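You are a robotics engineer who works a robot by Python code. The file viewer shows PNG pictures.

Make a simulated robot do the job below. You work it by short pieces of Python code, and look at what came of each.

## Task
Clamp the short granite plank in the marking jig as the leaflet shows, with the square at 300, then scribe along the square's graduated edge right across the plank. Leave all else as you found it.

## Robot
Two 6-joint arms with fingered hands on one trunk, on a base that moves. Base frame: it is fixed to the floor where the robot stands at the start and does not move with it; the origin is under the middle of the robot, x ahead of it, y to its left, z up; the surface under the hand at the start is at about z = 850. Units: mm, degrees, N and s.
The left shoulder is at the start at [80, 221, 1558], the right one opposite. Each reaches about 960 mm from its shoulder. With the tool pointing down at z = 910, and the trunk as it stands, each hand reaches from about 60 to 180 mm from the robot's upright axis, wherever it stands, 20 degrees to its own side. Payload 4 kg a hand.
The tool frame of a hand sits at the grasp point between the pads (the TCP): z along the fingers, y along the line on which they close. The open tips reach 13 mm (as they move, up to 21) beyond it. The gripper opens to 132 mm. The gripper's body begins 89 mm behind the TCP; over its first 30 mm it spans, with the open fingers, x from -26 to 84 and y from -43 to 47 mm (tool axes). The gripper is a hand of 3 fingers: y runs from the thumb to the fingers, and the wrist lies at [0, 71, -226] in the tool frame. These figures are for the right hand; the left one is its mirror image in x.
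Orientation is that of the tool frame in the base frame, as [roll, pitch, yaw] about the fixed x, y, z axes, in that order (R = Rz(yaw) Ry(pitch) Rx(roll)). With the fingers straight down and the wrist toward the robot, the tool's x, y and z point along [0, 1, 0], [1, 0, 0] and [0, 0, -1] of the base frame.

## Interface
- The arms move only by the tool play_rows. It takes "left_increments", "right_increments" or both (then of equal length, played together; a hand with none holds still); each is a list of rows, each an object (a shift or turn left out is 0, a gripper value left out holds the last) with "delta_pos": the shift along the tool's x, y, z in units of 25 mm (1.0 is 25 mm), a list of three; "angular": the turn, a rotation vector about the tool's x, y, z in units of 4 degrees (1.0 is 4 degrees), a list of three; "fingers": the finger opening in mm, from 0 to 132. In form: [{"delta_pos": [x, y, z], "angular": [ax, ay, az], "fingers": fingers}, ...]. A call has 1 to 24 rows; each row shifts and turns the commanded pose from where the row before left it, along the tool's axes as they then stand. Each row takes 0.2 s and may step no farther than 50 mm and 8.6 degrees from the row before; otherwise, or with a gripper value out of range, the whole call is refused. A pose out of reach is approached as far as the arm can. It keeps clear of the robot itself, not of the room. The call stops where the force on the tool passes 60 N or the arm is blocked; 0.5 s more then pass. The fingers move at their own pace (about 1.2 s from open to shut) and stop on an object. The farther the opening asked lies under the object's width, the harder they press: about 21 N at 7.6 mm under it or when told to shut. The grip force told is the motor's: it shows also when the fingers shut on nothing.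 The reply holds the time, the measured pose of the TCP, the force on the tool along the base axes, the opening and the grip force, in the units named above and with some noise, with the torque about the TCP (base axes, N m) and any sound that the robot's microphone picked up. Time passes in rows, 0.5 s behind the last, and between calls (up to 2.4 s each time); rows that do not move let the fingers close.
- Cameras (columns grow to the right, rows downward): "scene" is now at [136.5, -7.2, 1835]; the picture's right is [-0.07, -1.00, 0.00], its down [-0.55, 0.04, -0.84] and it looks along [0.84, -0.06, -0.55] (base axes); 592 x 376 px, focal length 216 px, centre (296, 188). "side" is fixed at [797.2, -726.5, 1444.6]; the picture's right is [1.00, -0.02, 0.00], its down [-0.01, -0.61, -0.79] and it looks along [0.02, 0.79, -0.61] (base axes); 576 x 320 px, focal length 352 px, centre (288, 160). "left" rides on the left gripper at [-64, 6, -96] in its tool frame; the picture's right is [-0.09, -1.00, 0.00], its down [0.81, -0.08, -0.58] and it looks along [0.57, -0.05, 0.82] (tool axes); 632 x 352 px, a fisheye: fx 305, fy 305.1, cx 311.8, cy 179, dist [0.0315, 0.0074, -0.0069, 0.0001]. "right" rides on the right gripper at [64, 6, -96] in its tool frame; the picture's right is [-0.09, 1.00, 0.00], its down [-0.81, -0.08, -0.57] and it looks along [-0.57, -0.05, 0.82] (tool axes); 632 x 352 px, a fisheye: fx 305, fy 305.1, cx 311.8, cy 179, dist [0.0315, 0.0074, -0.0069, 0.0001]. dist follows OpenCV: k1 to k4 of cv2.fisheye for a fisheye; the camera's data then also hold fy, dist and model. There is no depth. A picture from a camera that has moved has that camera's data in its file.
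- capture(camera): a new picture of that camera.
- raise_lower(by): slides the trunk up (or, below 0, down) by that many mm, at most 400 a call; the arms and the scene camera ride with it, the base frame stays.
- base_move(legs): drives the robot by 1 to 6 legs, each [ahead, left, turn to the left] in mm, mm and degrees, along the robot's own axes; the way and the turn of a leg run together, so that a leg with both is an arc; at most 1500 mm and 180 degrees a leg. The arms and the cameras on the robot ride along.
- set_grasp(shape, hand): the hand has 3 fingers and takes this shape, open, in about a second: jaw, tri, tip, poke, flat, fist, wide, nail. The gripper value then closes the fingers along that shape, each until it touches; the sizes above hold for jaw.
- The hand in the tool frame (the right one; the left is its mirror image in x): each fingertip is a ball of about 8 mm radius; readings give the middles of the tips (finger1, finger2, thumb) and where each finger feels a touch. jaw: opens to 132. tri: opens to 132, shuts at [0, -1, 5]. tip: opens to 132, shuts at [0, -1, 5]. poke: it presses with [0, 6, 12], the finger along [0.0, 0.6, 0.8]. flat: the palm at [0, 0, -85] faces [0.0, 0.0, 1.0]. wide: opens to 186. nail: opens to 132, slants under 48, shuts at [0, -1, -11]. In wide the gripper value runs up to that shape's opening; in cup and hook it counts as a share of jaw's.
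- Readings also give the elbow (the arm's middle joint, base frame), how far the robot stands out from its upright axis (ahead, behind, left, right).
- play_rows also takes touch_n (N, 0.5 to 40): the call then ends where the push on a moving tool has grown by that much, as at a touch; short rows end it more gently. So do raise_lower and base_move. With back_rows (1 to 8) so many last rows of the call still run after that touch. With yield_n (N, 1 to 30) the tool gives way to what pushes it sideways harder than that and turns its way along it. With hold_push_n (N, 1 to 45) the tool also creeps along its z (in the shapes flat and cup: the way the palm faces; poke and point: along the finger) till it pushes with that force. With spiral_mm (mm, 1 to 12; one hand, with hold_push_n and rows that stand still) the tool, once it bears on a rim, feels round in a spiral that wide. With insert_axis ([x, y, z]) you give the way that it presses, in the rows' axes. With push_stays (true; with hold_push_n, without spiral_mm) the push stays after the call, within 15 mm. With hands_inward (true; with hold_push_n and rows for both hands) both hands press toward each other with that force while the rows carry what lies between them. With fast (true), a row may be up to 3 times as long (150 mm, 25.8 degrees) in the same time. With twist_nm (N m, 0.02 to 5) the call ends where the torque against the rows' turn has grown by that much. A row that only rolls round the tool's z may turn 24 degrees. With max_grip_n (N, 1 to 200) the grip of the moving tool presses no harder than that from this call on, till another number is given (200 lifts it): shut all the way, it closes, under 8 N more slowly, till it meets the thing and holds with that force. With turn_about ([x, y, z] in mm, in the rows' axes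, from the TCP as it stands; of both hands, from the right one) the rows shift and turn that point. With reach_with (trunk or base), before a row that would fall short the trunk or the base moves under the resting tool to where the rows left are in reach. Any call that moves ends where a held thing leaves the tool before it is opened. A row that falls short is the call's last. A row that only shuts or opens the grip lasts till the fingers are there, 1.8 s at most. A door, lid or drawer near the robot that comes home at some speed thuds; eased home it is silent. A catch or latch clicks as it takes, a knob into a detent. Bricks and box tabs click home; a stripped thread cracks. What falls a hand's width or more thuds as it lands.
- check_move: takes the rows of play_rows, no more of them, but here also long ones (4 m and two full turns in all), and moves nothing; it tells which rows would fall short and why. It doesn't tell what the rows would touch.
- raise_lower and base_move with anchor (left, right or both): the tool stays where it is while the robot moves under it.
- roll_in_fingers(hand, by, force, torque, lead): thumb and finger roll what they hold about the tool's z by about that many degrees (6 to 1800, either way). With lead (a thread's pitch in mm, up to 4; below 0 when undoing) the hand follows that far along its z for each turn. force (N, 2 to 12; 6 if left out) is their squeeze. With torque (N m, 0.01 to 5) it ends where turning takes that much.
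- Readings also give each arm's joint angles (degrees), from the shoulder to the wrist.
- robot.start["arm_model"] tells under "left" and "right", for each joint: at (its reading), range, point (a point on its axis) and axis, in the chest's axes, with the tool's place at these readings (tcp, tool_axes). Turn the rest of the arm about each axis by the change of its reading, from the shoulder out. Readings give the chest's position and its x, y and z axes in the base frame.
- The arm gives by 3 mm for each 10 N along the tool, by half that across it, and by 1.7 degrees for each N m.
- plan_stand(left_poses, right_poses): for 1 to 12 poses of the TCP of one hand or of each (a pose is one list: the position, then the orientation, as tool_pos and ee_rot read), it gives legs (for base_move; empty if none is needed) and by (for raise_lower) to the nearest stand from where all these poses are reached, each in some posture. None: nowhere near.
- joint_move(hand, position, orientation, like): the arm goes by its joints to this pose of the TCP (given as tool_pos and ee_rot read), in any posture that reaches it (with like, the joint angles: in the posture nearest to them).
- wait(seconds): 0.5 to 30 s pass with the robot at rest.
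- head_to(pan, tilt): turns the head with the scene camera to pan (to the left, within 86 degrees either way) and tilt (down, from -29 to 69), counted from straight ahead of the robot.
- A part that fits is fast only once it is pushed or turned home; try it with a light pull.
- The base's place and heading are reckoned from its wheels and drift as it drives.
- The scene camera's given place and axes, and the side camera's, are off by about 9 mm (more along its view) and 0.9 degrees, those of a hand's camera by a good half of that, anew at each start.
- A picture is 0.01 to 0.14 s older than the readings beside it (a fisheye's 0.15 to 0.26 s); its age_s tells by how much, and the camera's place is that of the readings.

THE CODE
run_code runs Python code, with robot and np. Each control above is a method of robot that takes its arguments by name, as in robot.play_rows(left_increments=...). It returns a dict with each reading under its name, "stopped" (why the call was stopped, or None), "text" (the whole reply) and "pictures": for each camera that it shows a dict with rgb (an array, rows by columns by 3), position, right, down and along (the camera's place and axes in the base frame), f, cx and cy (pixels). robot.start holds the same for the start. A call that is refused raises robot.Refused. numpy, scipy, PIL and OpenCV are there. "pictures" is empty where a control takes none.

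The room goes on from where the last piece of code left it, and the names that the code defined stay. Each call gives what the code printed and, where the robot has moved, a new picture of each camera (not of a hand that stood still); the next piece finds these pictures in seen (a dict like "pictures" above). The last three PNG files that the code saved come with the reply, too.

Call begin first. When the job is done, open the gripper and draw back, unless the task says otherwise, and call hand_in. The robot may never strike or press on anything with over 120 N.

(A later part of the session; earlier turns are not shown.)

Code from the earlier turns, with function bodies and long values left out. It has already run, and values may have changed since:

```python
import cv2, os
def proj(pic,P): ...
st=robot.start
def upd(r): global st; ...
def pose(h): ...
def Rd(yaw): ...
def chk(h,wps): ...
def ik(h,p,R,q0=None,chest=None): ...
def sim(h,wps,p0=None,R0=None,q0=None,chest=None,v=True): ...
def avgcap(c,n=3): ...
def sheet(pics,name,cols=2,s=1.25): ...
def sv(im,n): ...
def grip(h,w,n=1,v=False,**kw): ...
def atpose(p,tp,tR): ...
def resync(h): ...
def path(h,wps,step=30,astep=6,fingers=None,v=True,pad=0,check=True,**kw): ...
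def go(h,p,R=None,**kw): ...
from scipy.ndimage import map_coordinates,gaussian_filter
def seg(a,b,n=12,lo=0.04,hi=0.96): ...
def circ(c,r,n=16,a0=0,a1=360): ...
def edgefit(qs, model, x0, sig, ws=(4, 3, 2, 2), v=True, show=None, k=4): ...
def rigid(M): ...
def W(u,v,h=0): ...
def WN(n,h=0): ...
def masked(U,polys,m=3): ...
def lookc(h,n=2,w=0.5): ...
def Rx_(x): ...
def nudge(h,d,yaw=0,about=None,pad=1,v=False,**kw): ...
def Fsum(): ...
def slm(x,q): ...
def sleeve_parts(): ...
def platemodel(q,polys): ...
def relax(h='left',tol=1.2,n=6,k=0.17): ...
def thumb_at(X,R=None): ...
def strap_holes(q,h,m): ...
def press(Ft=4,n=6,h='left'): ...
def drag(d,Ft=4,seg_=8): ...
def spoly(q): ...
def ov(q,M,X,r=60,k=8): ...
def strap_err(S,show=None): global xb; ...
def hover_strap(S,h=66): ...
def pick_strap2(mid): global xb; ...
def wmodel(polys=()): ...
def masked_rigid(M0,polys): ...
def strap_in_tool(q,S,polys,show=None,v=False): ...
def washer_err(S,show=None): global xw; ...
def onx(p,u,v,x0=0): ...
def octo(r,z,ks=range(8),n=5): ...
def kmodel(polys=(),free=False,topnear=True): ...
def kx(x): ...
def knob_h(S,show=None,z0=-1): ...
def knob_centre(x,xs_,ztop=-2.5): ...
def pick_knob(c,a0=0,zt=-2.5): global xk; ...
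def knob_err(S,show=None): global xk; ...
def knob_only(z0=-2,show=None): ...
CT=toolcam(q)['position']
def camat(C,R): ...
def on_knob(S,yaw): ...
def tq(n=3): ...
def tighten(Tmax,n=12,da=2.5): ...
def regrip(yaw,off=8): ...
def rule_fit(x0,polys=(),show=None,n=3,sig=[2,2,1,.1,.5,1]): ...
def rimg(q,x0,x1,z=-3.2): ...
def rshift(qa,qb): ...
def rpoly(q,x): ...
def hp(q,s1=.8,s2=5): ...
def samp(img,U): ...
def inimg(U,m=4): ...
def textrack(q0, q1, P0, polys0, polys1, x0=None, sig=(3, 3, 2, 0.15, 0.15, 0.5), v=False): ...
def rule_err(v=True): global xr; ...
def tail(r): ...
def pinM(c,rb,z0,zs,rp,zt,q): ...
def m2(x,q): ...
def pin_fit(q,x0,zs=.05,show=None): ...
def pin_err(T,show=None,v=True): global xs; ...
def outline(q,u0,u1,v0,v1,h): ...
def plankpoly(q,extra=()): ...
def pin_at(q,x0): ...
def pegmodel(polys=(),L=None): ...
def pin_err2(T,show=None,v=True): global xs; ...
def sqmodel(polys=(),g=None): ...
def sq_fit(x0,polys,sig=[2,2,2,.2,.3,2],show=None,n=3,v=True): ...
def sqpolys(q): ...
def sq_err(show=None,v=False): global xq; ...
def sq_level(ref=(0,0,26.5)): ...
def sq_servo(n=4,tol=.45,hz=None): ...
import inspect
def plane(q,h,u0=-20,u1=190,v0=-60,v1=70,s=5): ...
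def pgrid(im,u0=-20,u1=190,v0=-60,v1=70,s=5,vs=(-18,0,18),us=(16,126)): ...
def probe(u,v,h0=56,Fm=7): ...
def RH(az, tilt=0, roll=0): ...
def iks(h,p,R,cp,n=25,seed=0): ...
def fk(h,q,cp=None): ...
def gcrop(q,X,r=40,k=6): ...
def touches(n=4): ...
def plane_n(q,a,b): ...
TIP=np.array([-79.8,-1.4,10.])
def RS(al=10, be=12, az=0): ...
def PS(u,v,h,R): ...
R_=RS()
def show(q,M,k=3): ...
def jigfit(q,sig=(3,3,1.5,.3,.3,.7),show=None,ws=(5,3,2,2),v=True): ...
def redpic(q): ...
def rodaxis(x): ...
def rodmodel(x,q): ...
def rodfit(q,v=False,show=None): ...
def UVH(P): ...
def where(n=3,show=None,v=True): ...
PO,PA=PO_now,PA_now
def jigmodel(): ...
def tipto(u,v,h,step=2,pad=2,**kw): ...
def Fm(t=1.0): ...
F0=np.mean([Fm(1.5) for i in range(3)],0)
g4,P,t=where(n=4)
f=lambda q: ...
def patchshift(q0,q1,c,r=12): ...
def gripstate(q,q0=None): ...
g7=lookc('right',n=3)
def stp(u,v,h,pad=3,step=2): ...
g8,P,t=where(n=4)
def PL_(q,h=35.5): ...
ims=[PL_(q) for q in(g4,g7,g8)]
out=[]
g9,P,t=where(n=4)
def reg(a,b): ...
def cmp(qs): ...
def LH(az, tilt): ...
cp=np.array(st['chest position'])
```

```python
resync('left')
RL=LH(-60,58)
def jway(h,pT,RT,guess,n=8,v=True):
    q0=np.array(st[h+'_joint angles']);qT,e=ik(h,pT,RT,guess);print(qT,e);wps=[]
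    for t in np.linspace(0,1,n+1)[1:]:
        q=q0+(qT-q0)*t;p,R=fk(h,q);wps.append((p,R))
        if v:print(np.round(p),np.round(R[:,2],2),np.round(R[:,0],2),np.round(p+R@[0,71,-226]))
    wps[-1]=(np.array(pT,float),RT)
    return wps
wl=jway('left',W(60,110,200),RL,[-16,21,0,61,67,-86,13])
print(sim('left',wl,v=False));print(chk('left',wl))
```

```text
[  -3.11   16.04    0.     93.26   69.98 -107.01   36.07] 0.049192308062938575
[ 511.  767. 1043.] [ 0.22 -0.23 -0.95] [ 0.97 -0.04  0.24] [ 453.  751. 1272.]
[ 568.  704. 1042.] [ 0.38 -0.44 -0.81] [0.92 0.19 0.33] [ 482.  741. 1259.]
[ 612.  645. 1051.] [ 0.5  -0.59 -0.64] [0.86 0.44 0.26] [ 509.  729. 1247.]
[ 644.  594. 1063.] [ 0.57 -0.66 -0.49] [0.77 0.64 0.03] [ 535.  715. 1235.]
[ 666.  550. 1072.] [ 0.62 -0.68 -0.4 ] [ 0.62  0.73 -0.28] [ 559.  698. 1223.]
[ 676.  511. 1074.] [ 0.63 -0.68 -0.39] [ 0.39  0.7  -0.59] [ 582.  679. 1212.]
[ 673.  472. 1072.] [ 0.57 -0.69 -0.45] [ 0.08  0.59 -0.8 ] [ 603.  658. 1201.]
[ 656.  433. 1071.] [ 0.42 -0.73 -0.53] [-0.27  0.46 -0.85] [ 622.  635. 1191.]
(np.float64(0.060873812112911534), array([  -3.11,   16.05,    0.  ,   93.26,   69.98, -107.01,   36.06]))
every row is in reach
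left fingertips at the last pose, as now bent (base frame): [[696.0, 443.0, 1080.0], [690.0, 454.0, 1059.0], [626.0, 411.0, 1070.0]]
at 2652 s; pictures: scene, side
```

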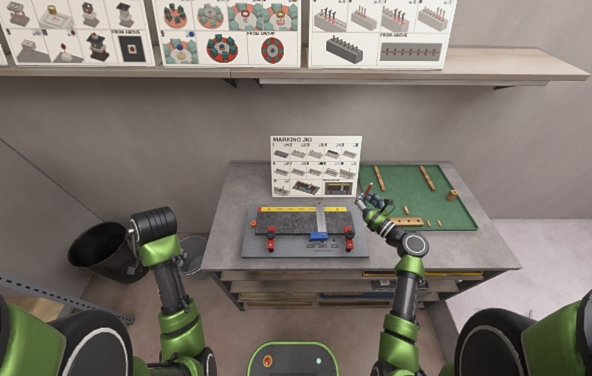

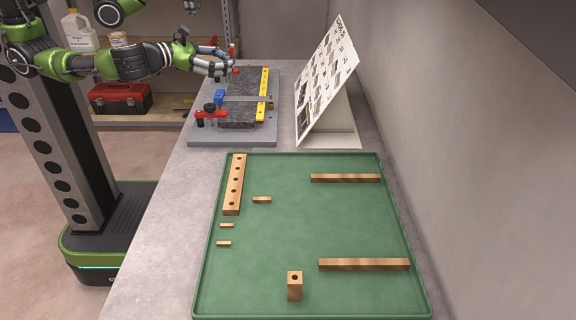

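```python
path('left',wl,step=25,astep=6)
grip('left',120)
go('left',W(110,-5,105),RL,step=15,pad=1)
h1=lookc('left',n=4)
sv(cv2.resize(h1['rgb'],None,fx=3,fy=3,interpolation=cv2.INTER_CUBIC),'a.png');print(UVH(h1['position']))
```

```text
left: t=2659.6 pos=[657.8, 433.6, 1073.6] rot=[-179.4, 58.0, 120.8] F=[0.5, 1.1, -1.3] T=[0.02, 0.01, -0.02] w=59.7 gf=0.0 q=[-2.9, 15.9, 0.0, 93.6, 70.2, -107.0, 36.2] stop=None
left: t=2663.6 pos=[705.8, 317.8, 976.0] rot=[-179.8, 58.1, 120.3] F=[-0.3, -0.1, -0.3] T=[0.0, 0.02, 0.03] w=119.7 gf=0.1 q=[-14.8, 26.7, 0.0, 61.1, 66.4, -87.9, 20.3] stop=None
[ 95.54  45.47 222.66]
at 2664 s; pictures: scene, left, side, a.png
```

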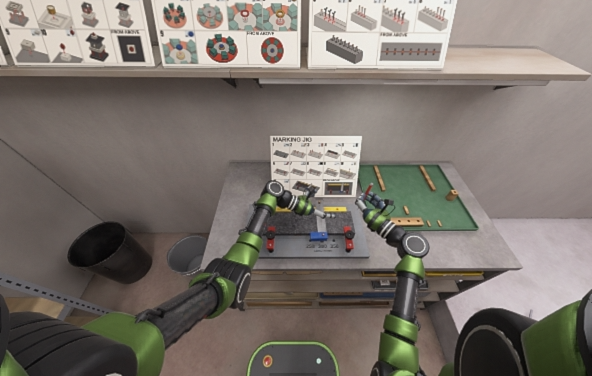

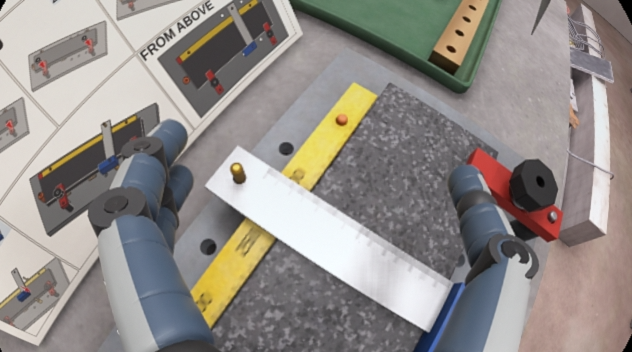

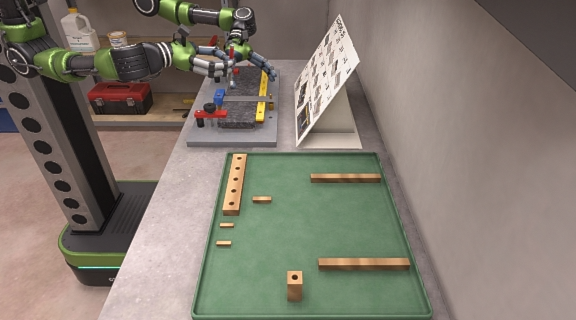

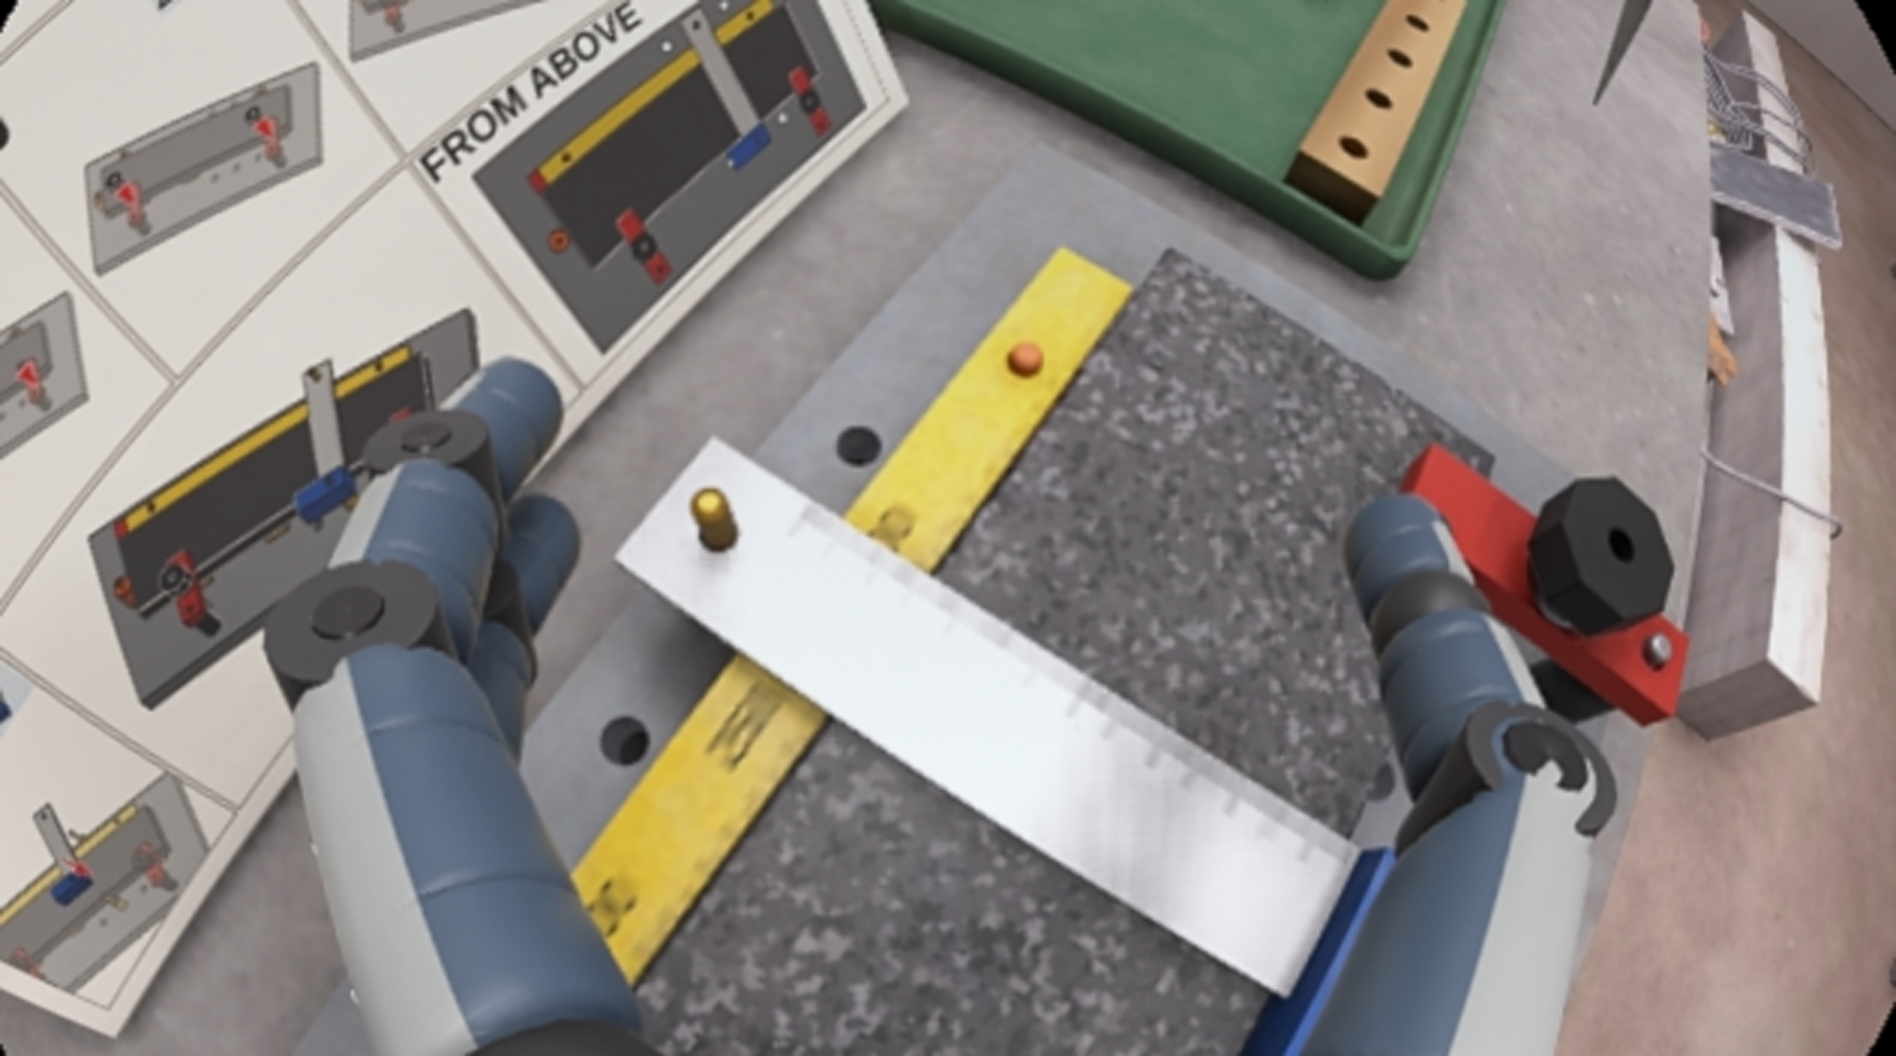

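```python
print(WN('f250')-PO,UVH(WN('f250')),UVH(WN('f350')),UVH(WN('n350')),UVH(WN('n250')))
def refit(q,names,v=True,extra=None,sig=[3,3,1.5,.2,.2,.3]):
    M=np.vstack([circ(WN(n),6.25,20) for n in names]+([extra] if extra is not None else []));c=W(110,0,20);M=M.copy();M[:,:3]-=c
    x=edgefit(q,rigid(M),np.r_[c,0,0,0],sig,ws=(6,4,2,2),v=v,show='b.png',k=3)
    Ri=Rx_(x).T;return atpose(q,c+Ri@(q['tp']-x[:3]),Ri@q['tR'])
ex=np.vstack([seg(W(126,-135,35.5),W(126,-24,35.5),16),seg(W(126,26,35.5),W(126,70,35.5),8)])
h1c=refit(h1,['f250','f350'],extra=ex);print(h1c['tp']-h1['tp'])
def blademodel(u0=20,u1=184):
    def m(x,q):
        f=lambda u,dv:W(u,x[0]+x[1]*u/168.4+dv,38.5)
        return np.vstack([seg(f(u0,-x[2]),f(u1,-x[2]),30),seg(f(u0,x[2]),f(u1,x[2]),30)])
    return m
xb=edgefit(h1c,blademodel(),[0,1,18],[3,3,1],ws=(5,3,2),show='c.png',k=3)
print('near',xb[0],'far',xb[0]+xb[1])
sv(np.hstack([pgrid(plane(h1c,h,100,200,-70,70,5),100,200,-70,70,5,vs=(-50,-18,0,18,50),us=(168.4,)) for h in(0,38.5,55.5)]),'a.png')
```

```text
[169.25  47.03   0.  ] [168.4  50.    0. ] [168.4 -50.    0. ] [ -0. -50.   0.] [ 0. 50.  0.]
fit [701.49 319.6  892.87   0.05   0.48   0.2 ] n 64 med 0.14 sd [0.09 0.15 0.41 0.19 0.13 0.06]
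[ 2.08  2.69 -1.55]
fit [ 1.39  0.82 18.14] n 60 med 0.05 sd [0.07 0.1  0.03]
near 1.3870713908821661 far 2.2107965617786745
at 2664 s; pictures: b.png, c.png
```

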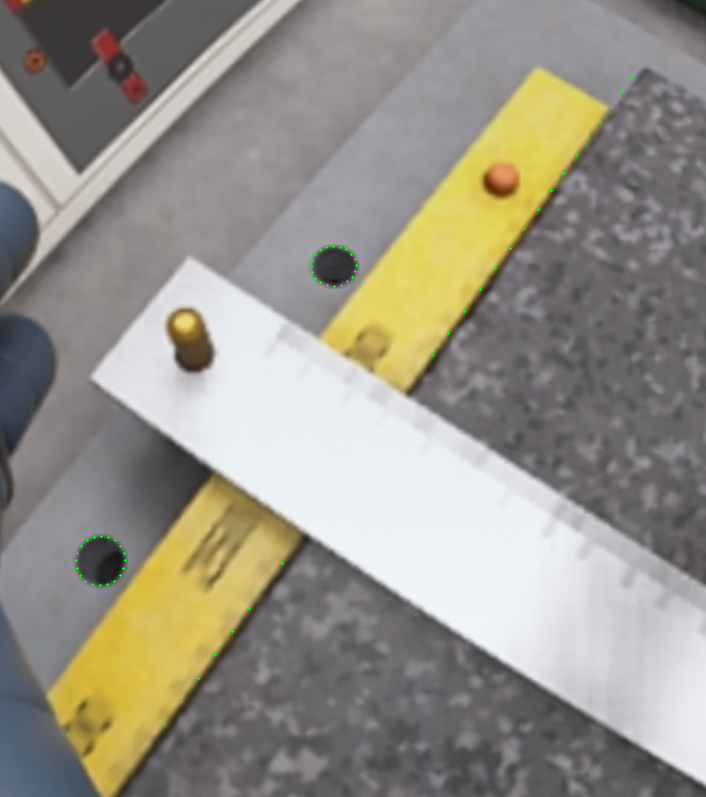

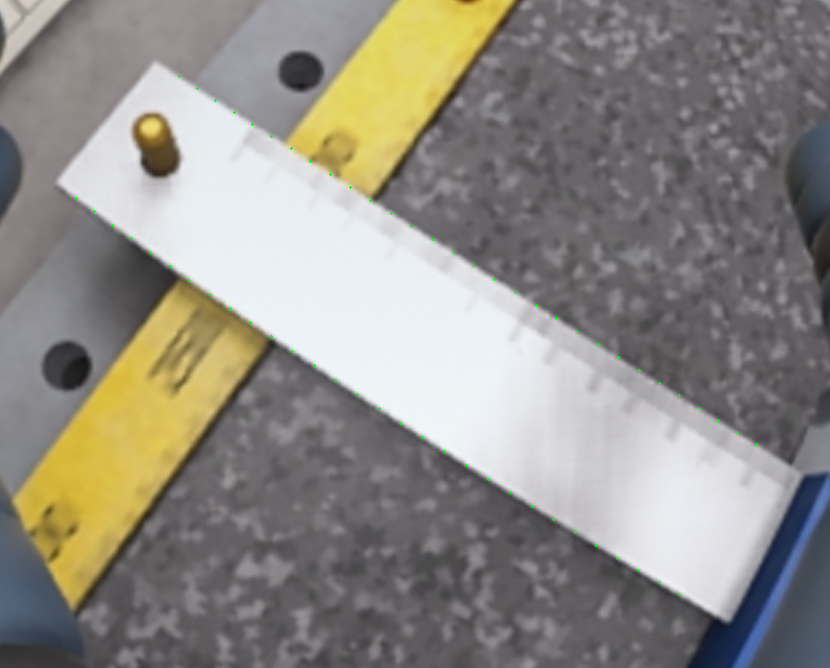

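```python
sv(np.hstack([pgrid(plane(h1c,h,140,200,-30,30,10),140,200,-30,30,10,vs=(-18,0,18),us=(168.4,)) for h in(38.5,55.5)]),'d.png')
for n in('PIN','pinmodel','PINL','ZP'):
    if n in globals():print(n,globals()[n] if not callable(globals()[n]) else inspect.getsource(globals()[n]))
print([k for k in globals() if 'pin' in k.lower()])
```

```text
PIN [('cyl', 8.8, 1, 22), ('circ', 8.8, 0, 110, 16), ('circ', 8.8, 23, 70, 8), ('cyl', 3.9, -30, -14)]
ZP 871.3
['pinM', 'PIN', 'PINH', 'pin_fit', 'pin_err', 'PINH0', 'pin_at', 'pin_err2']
at 2664 s; pictures: d.png
```

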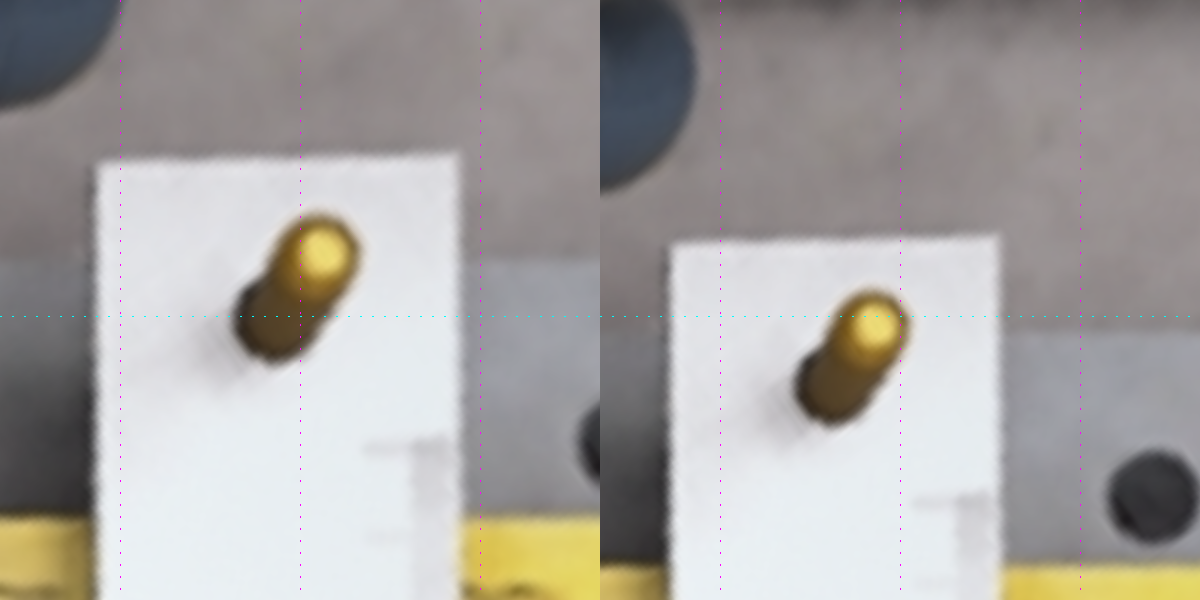

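```python
FLo=[np.array([[105,352],[95,240],[85,205],[110,180],[120,140],[150,130],[168,116],[190,128],[196,185],[178,215],[176,260],[215,345],[215,352]],np.float32),
     np.array([[445,165],[475,162],[505,225],[540,245],[540,280],[522,352],[428,352],[465,270],[448,200]],np.float32)]
go('left',W(70,6,110),RL,step=12,v=False)
grip('left',0,n=2,max_grip_n=200);print(st['left_fingertips'],st['right_grip_force'])
go('left',W(70,6,68),RL,step=6,pad=1)
h2=lookc('left',n=4)
sv(cv2.resize(h2['rgb'],None,fx=3,fy=3,interpolation=cv2.INTER_CUBIC),'a.png');print(UVH(h2['position']))
p,R=pose('left');print([UVH(p+R@np.array(t)) for t in st['left_fingertips']])
```

```text
[[-13.1, 2.9, 4.3], [12.3, 2.9, 4.3], [-0.3, -1.1, 1.7]] 20.8
left: t=2672.4 pos=[664.9, 328.6, 939.2] rot=[-179.6, 58.2, 120.4] F=[-1.0, 0.3, -0.2] T=[0.0, 0.01, 0.01] w=0.2 gf=21.1 q=[-14.8, 19.8, 0.0, 65.5, 66.5, -86.9, 18.1] stop=None
[ 54.77  55.93 185.79]
[array([78.31, -1.86, 76.54]), array([71.29,  9.59, 54.97]), array([70.21,  3.73, 67.06])]
at 2673 s; pictures: scene, left, side, a.png
```

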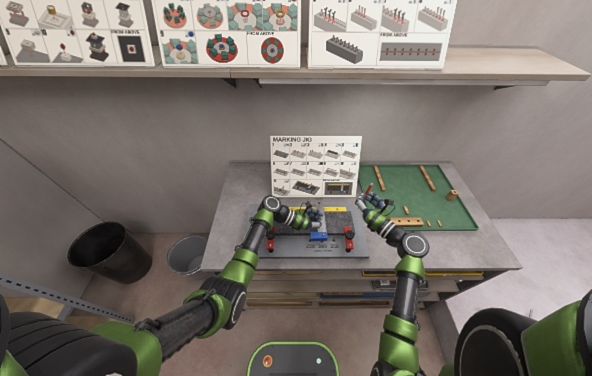

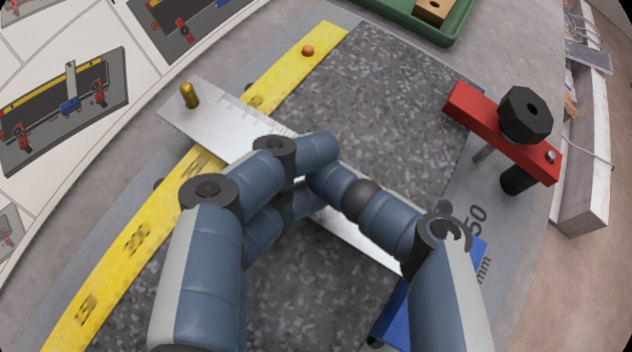

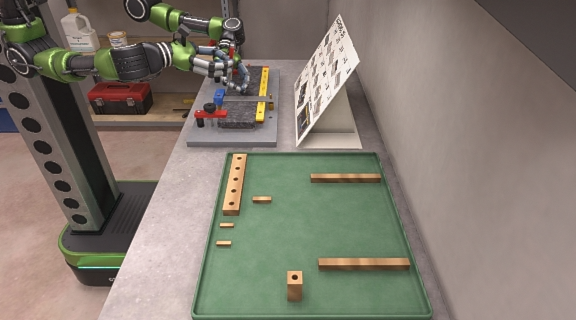

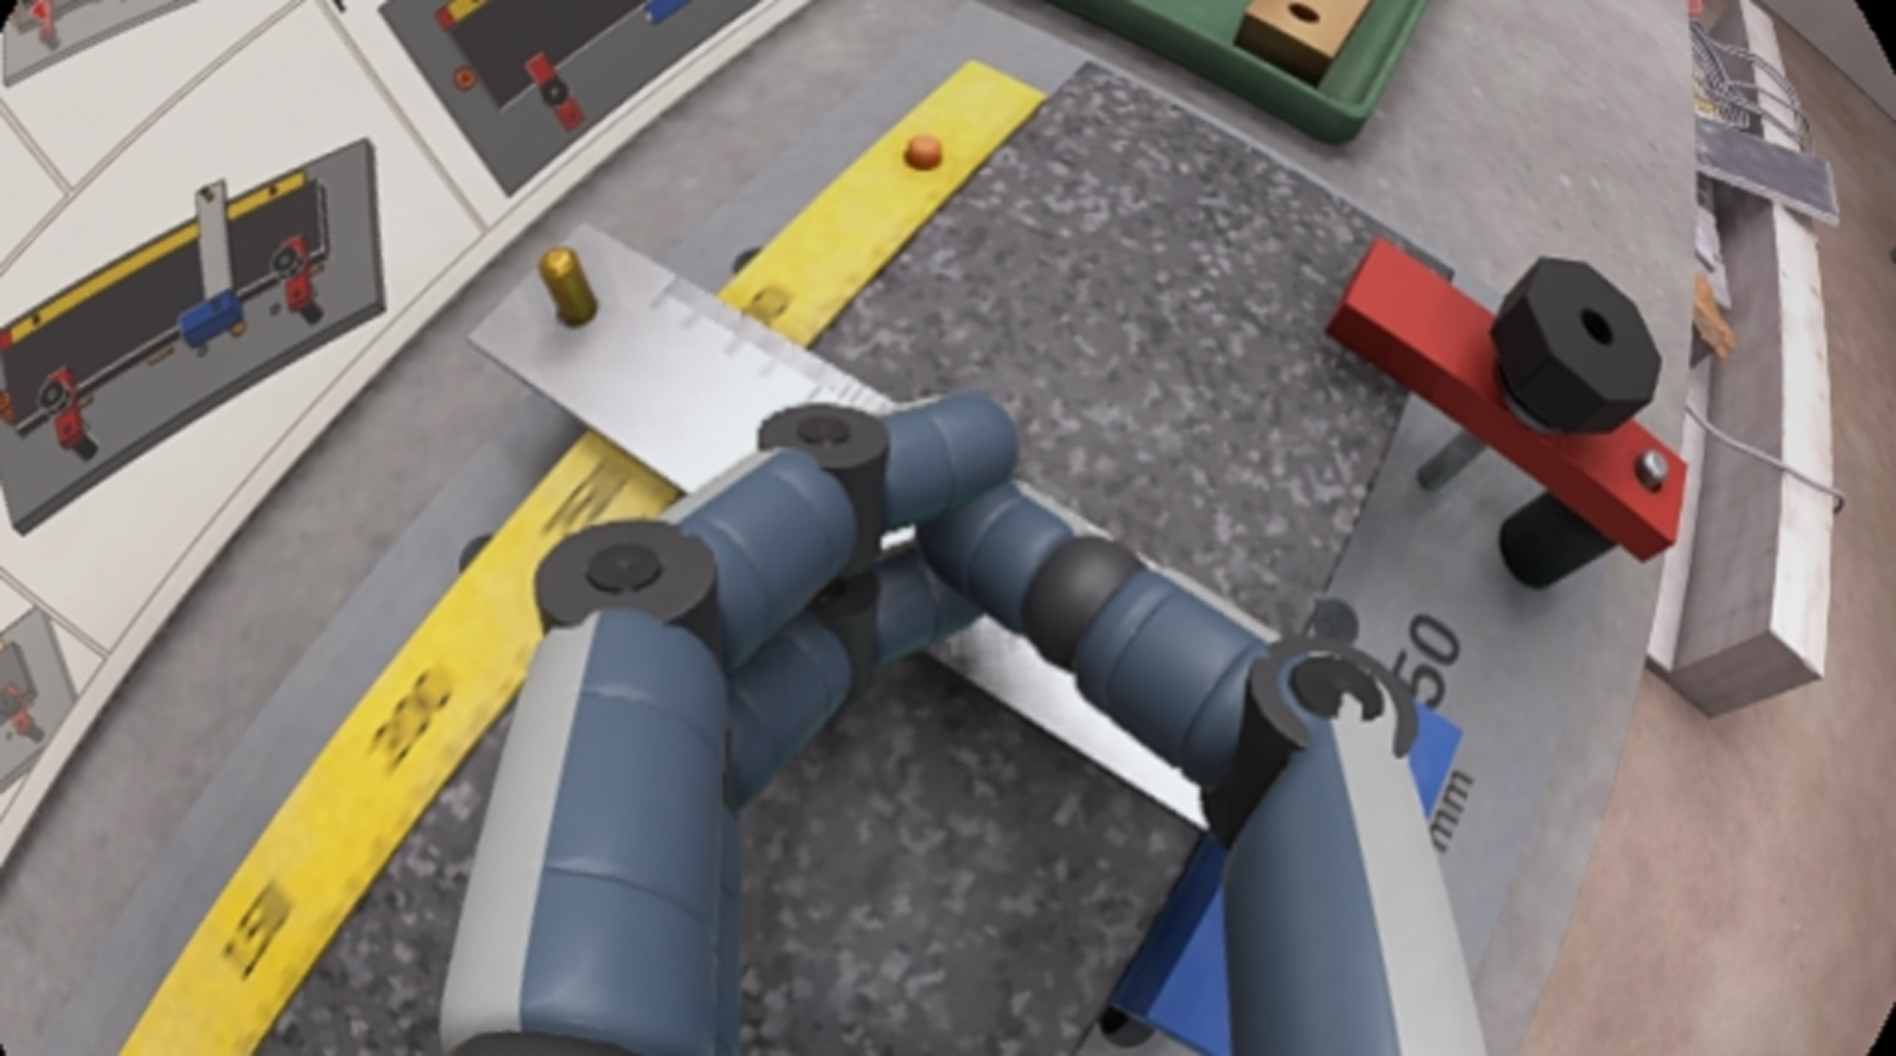

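```python
FLc=[np.array([[145,352],[152,270],[182,208],[176,180],[200,170],[250,148],[252,134],[295,132],[330,128],[342,145],[340,160],[385,178],[420,208],[455,210],[475,240],[498,352],[405,352],[398,268],[330,208],[295,220],[248,268],[248,352]],np.float32)]
uu,vv=np.meshgrid(np.arange(22,122,1.2),np.r_[np.arange(-128,-26,1.2),np.arange(28,75,1.2)])
keep=~((uu<52)&(vv<-80))&~((uu<30)&(vv>0))
PG=np.array([W(u,v,35.5) for u,v in zip(uu[keep],vv[keep])]);PG0=(PG-h1c['tp'])@h1c['tR']
def grainfix(q,polys=FLc,v=False):
    q0=dict(h1c);q1=dict(q);q1['tp']=q['tp']+(h1c['tp']-h1['tp']);q1['tR']=h1c['tR']@h1['tR'].T@q['tR']
    x,cc=textrack(q0,q1,PG0,FLo,polys,sig=(3,3,3,.4,.4,.4),v=v)
    R=h1c['tR']@Rx_(x).T;return atpose(q,h1c['tp']-R@x[:3],R),cc
def bladeat(q,polys=FLc,show=None):
    qc,cc=grainfix(q,polys);m=blademodel();ok=~masked(proj(qc,m([1,0,18.1],qc)[:,:3]),polys,4)
    x=edgefit(qc,lambda x,q:m(x,q)[ok],[.8,.3,18.1],[3,3,.1],ws=(5,3,2),v=False,show=show,k=3)
    print('blade near %.2f far %.2f'%(x[0],x[0]+x[1]),'cc %.2f'%cc,'dpose',qc['tp']-q['tp']);return qc,x
h2c,x=bladeat(h2,show='b.png')
FL0=np.mean([np.array(upd(robot.wait(seconds=1))['left_mean force']) for i in range(2)],0);print(FL0)
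go('left',W(70,3,63),RL,step=3,pad=1,v=False)
for i in range(12):
    nudge('left',[0,0,-1],pad=3,check=False);F=np.array(st['left_mean force'])-FL0;print(UVH(pose('left')[0]),F)
    if F[2]>3.5:break
print(st.get('left_touch'),st['left_fingertips'])
h3=lookc('left',n=3);h3c,x=bladeat(h3)
```

```text
blade near 1.39 far 2.03 cc 0.97 dpose [ 2.12  3.71 -1.5 ]
[0.07 0.09 0.04]
[71.77  3.2  62.  ] [-0.02  0.25 -0.02]
[71.77  3.3  62.  ] [ 0.11  0.08 -0.18]
[72.19  2.   60.8 ] [-0.4  -0.27  0.12]
[72.39  2.21 60.6 ] [ 0.57 -0.88  2.16]
[72.28  2.41 60.5 ] [ 0.01 -1.25  4.12]
None [[-13.1, 2.9, 4.3], [11.5, 1.7, 4.5], [-0.3, -1.1, 1.7]]
blade near 1.06 far 2.02 cc 0.97 dpose [ 2.28  3.   -1.31]
at 2681 s; pictures: scene, left, side, b.png
```

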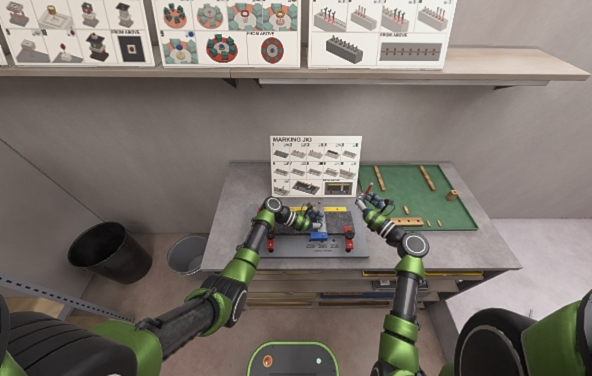

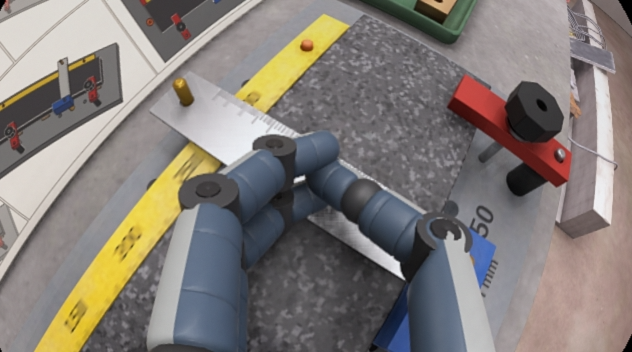

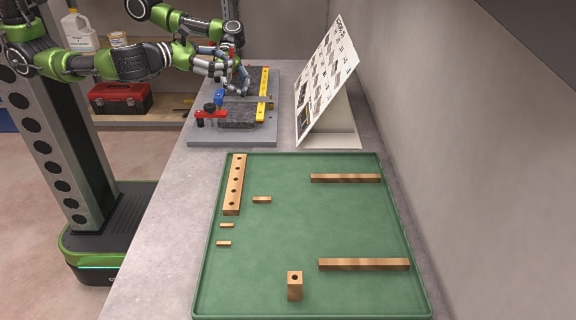

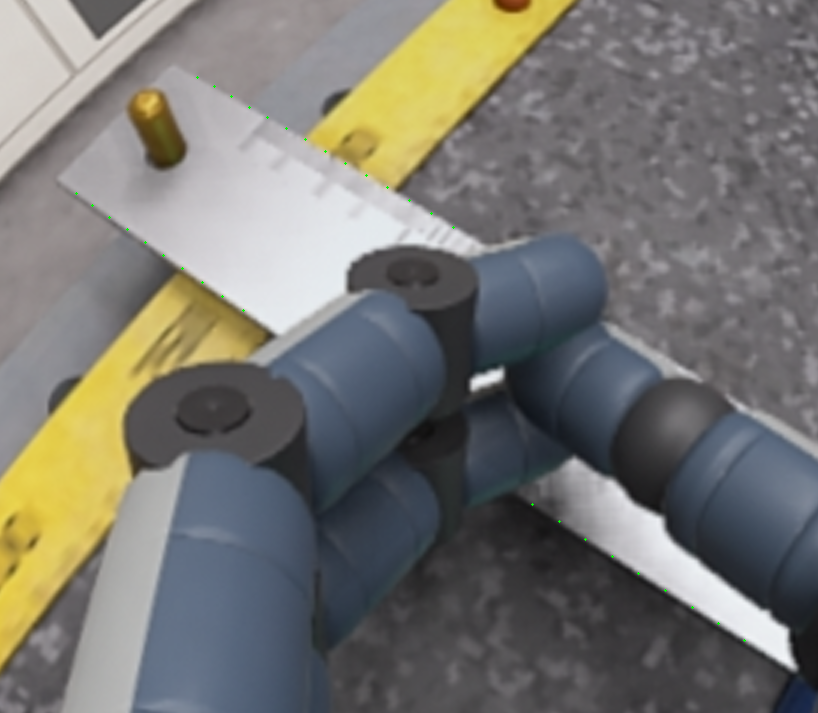

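```python
for i in range(8):
    nudge('left',[0,-0.7,0],pad=2,check=False);q=lookc('left',n=2);F=np.array(st['left_mean force'])-FL0;print(UVH(pose('left')[0]),F,end=' ')
    qc,x=bladeat(q)
    if x[0]+x[1]*.45<0.45:break
```

```text
[72.38  2.31 60.4 ] [-0.33  0.4   4.69] blade near 1.05 far 1.89 cc 0.97 dpose [ 2.37  3.3  -1.4 ]
[72.19  2.1  60.5 ] [0.71 0.86 4.66] blade near 1.05 far 1.61 cc 0.97 dpose [ 2.24  3.58 -1.32]
[72.4   1.51 60.4 ] [-0.02  1.04  4.59] blade near 1.00 far 1.04 cc 0.97 dpose [ 2.29  3.64 -1.4 ]
[70.39  1.67 59.1 ] [0.12 1.18 4.69] blade near 1.02 far 0.68 cc 0.97 dpose [ 3.33  3.59 -0.67]
[73.    1.42 59.8 ] [-0.43  1.28  4.29] blade near 1.01 far 0.33 cc 0.97 dpose [ 2.22  3.6  -0.97]
[71.83 -0.2  60.4 ] [0.78 1.29 4.62] blade near 1.04 far 0.13 cc 0.97 dpose [ 2.4   3.17 -1.43]
[72.44 -0.79 59.8 ] [-0.66  1.69  4.42] blade near 1.01 far 0.07 cc 0.97 dpose [ 2.25  3.26 -1.11]
[72.44 -0.99 59.7 ] [-0.62  1.64  4.75] blade near 1.00 far 0.09 cc 0.97 dpose [ 2.43  3.23 -1.08]
at 2690 s; pictures: scene, left, side
```

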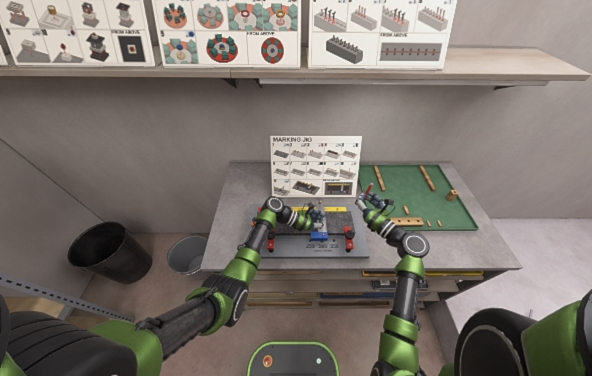

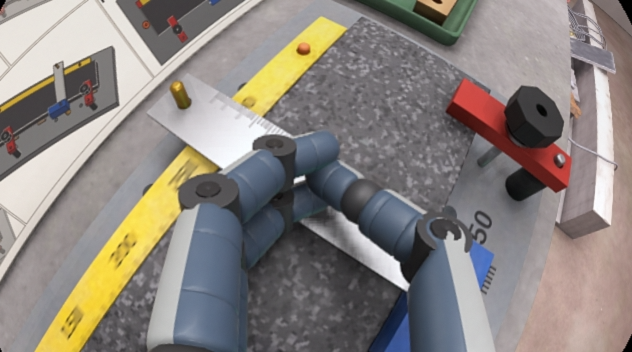

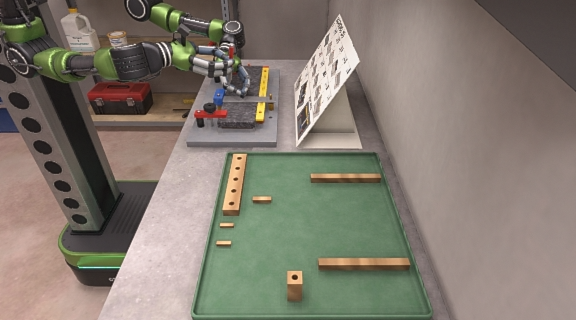

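```python
for i in range(10):
    F=np.array(st['left_mean force'])-FL0
    if F[2]>11:break
    nudge('left',[0,np.clip((F[1]-1.0)*.3,-.5,.3),-0.9],pad=4,check=False);print(UVH(pose('left')[0]),np.array(st['left_mean force'])-FL0,st['left_fingertips'][1])
h4=lookc('left',n=3);h4c,x=bladeat(h4)
```

```text
[72.74 -0.99 59.6 ] [-0.65  0.56  6.24] [11.8, 2.5, 2.8]
[72.74 -0.99 59.6 ] [-0.48  0.16  5.57] [11.8, 2.5, 2.8]
!! off [2.77 1.66 4.2 ]
[72.84 -1.08 59.5 ] [0.48 0.57 9.82] [11.8, 2.5, 2.8]
!! off [3.77 1.09 4.7 ]
[73.86 -1.77 59.1 ] [ 0.42  0.62 11.74] [11.8, 2.5, 2.8]
blade near 0.97 far 0.07 cc 0.97 dpose [2.55 3.59 0.75]
at 2695 s; pictures: scene, side
```

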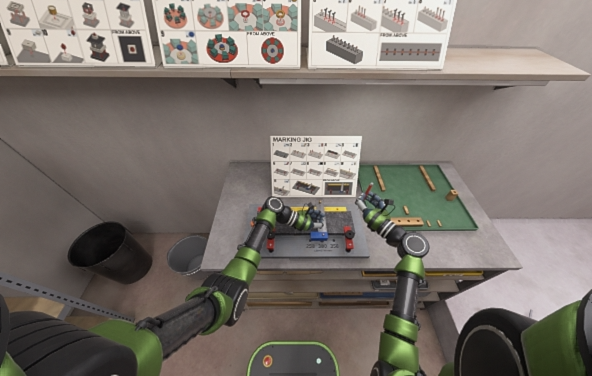

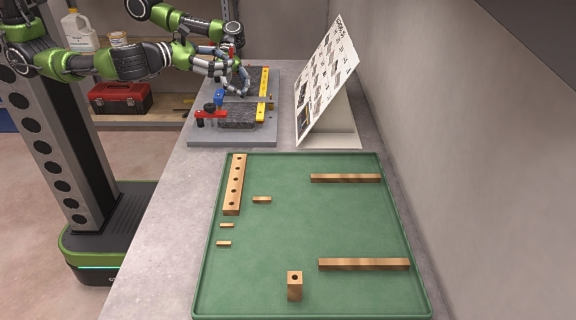

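```python
R_=RS(13,12)
path('right',[(PS(118,-80,75,R_),R_)],step=10,astep=2)
print(st['left_force'],st['chest position'])
tipto(120,-42,50,step=4,touch_n=3);print(st['stopped'],np.array(st['left_mean force'])-FL0)
g10=lookc('right',n=3);h5=lookc('left',n=3);s=avgcap('scene',3)
sheet([g10,h5],'a.png',cols=1,s=2)
sv(cv2.resize(s['rgb'][170:270,250:400],None,fx=8,fy=8,interpolation=cv2.INTER_CUBIC),'b.png')
```

```text
right: t=2697.7 pos=[722.2, 223.0, 1023.1] rot=[-141.8, -70.0, -37.4] F=[-0.8, -0.2, -1.4] T=[0.03, 0.02, -0.03] w=4.9 gf=20.9 q=[11.7, -1.3, 0.0, 94.3, 83.0, -54.7, 25.9] stop=None
[0.2, 0.1, 11.5] [66.2, 448.7, 1465.3]
None [-0.16 -0.19 11.97]
at 2702 s; pictures: scene, right, side, a.png, b.png
```

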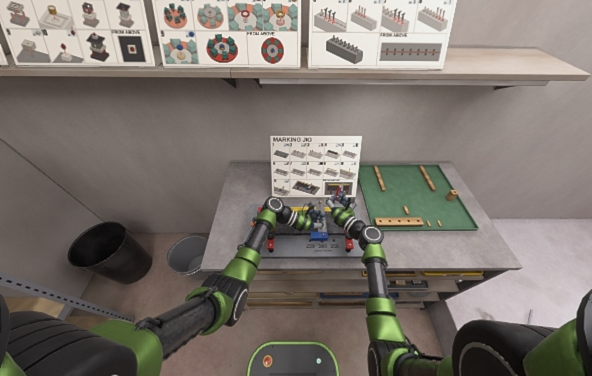

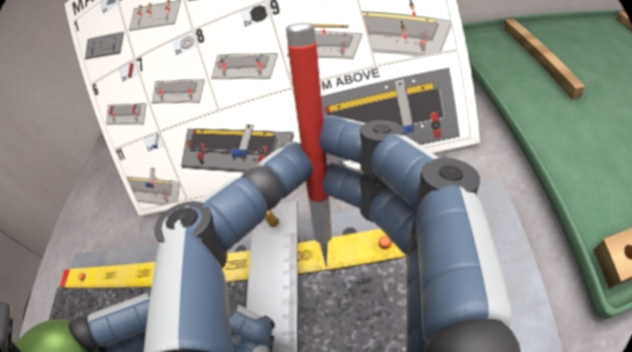

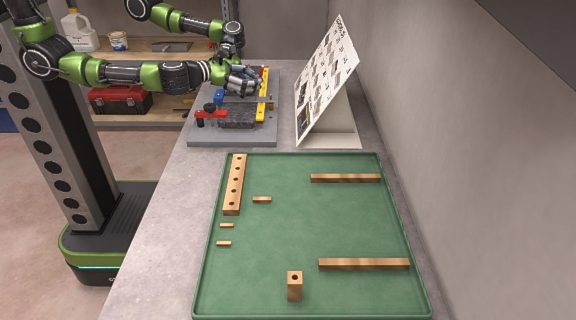

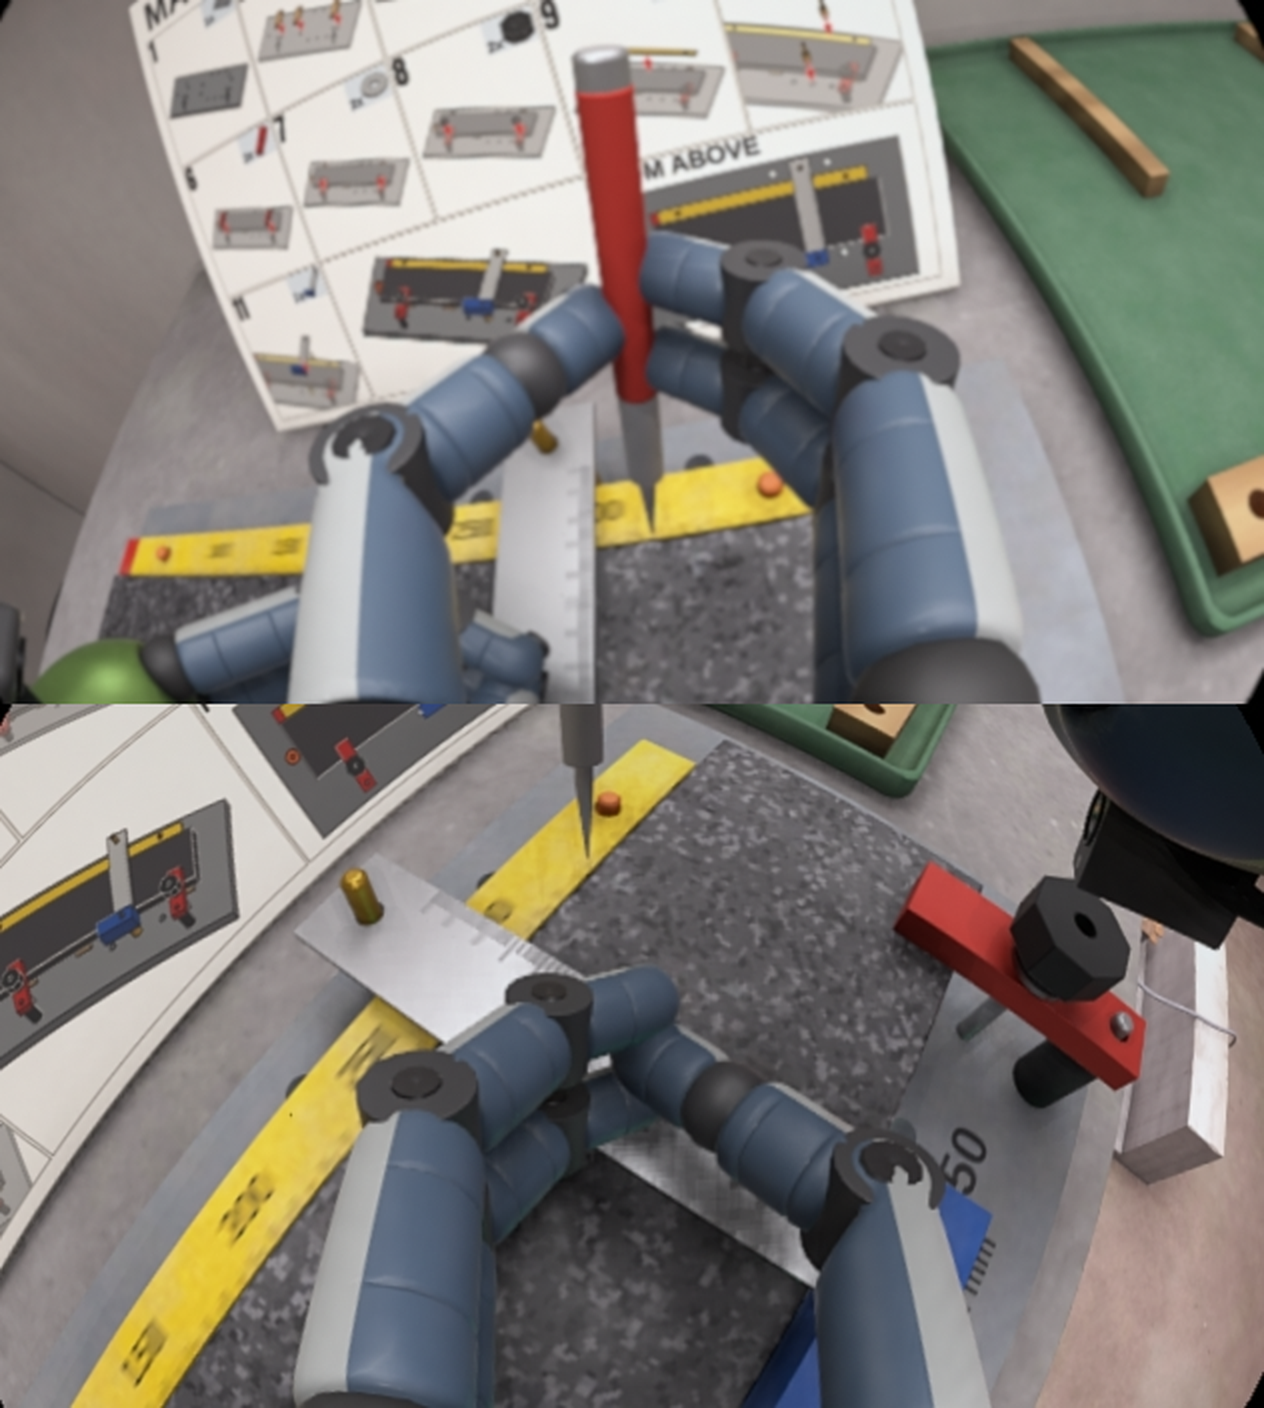

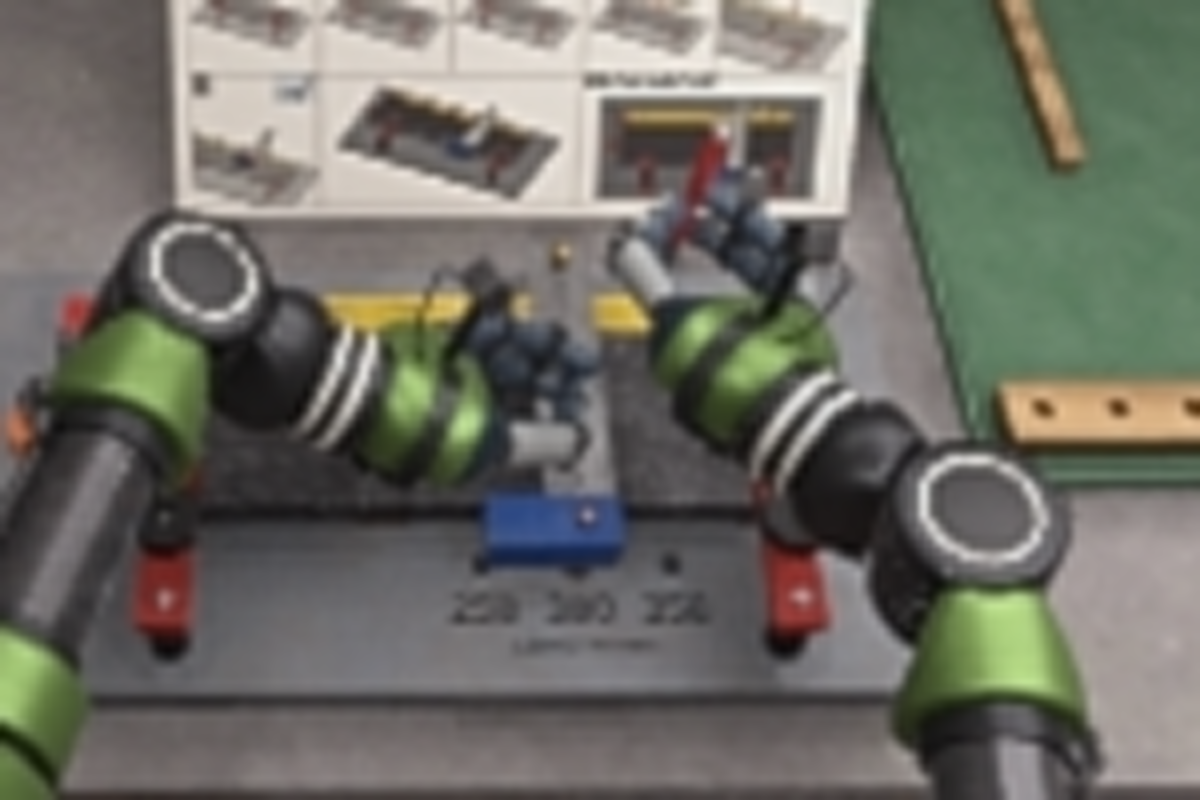

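```python
print(chk('right',[(PS(124,-18,34,R_),R_),(PS(70,-18,34,R_),R_),(PS(12,-18,34,R_),R_)]))
tipto(120,-21,43,step=3,touch_n=2.5);print(st['stopped'])
dry=[]
for u in(120,95,70,45,20):
    tipto(u,-21,43,step=4,touch_n=2.5)
    if st['stopped']:print('STOP',st['stopped']);break
    q=lookc('right',n=3);ql=lookc('left',n=2,w=.5);dry.append((q,ql))
    print(u,UVH(pose('right')[0]+pose('right')[1]@TIP),np.array(st['right_mean force'])-F0,np.array(st['left_mean force'])-FL0)
sheet([x for pair in dry for x in pair],'a.png',cols=2,s=1.3)
```

```text
every row is in reach
right fingertips at the last pose, as now bent (base frame): [[625.0, 278.0, 991.0], [619.0, 283.0, 968.0], [622.0, 297.0, 983.0]]
None
120 [119.06 -20.6   43.42] [ 0.23  0.17 -0.  ] [ 0.05  0.19 11.61]
95 [ 93.45 -20.45  43.02] [ 0.08 -0.46  0.08] [ 0.02 -0.16 11.85]
70 [ 70.26 -21.56  43.82] [-0.06  0.07 -0.21] [ 0.   -0.17 12.39]
45 [ 46.24 -20.38  42.02] [-0.23 -0.35  0.71] [ 0.35 -0.1  12.21]
20 [ 20.23 -20.04  40.52] [ 0.02 -0.21  0.01] [ 0.24  0.   12.13]
at 2718 s; pictures: scene, right, side
```

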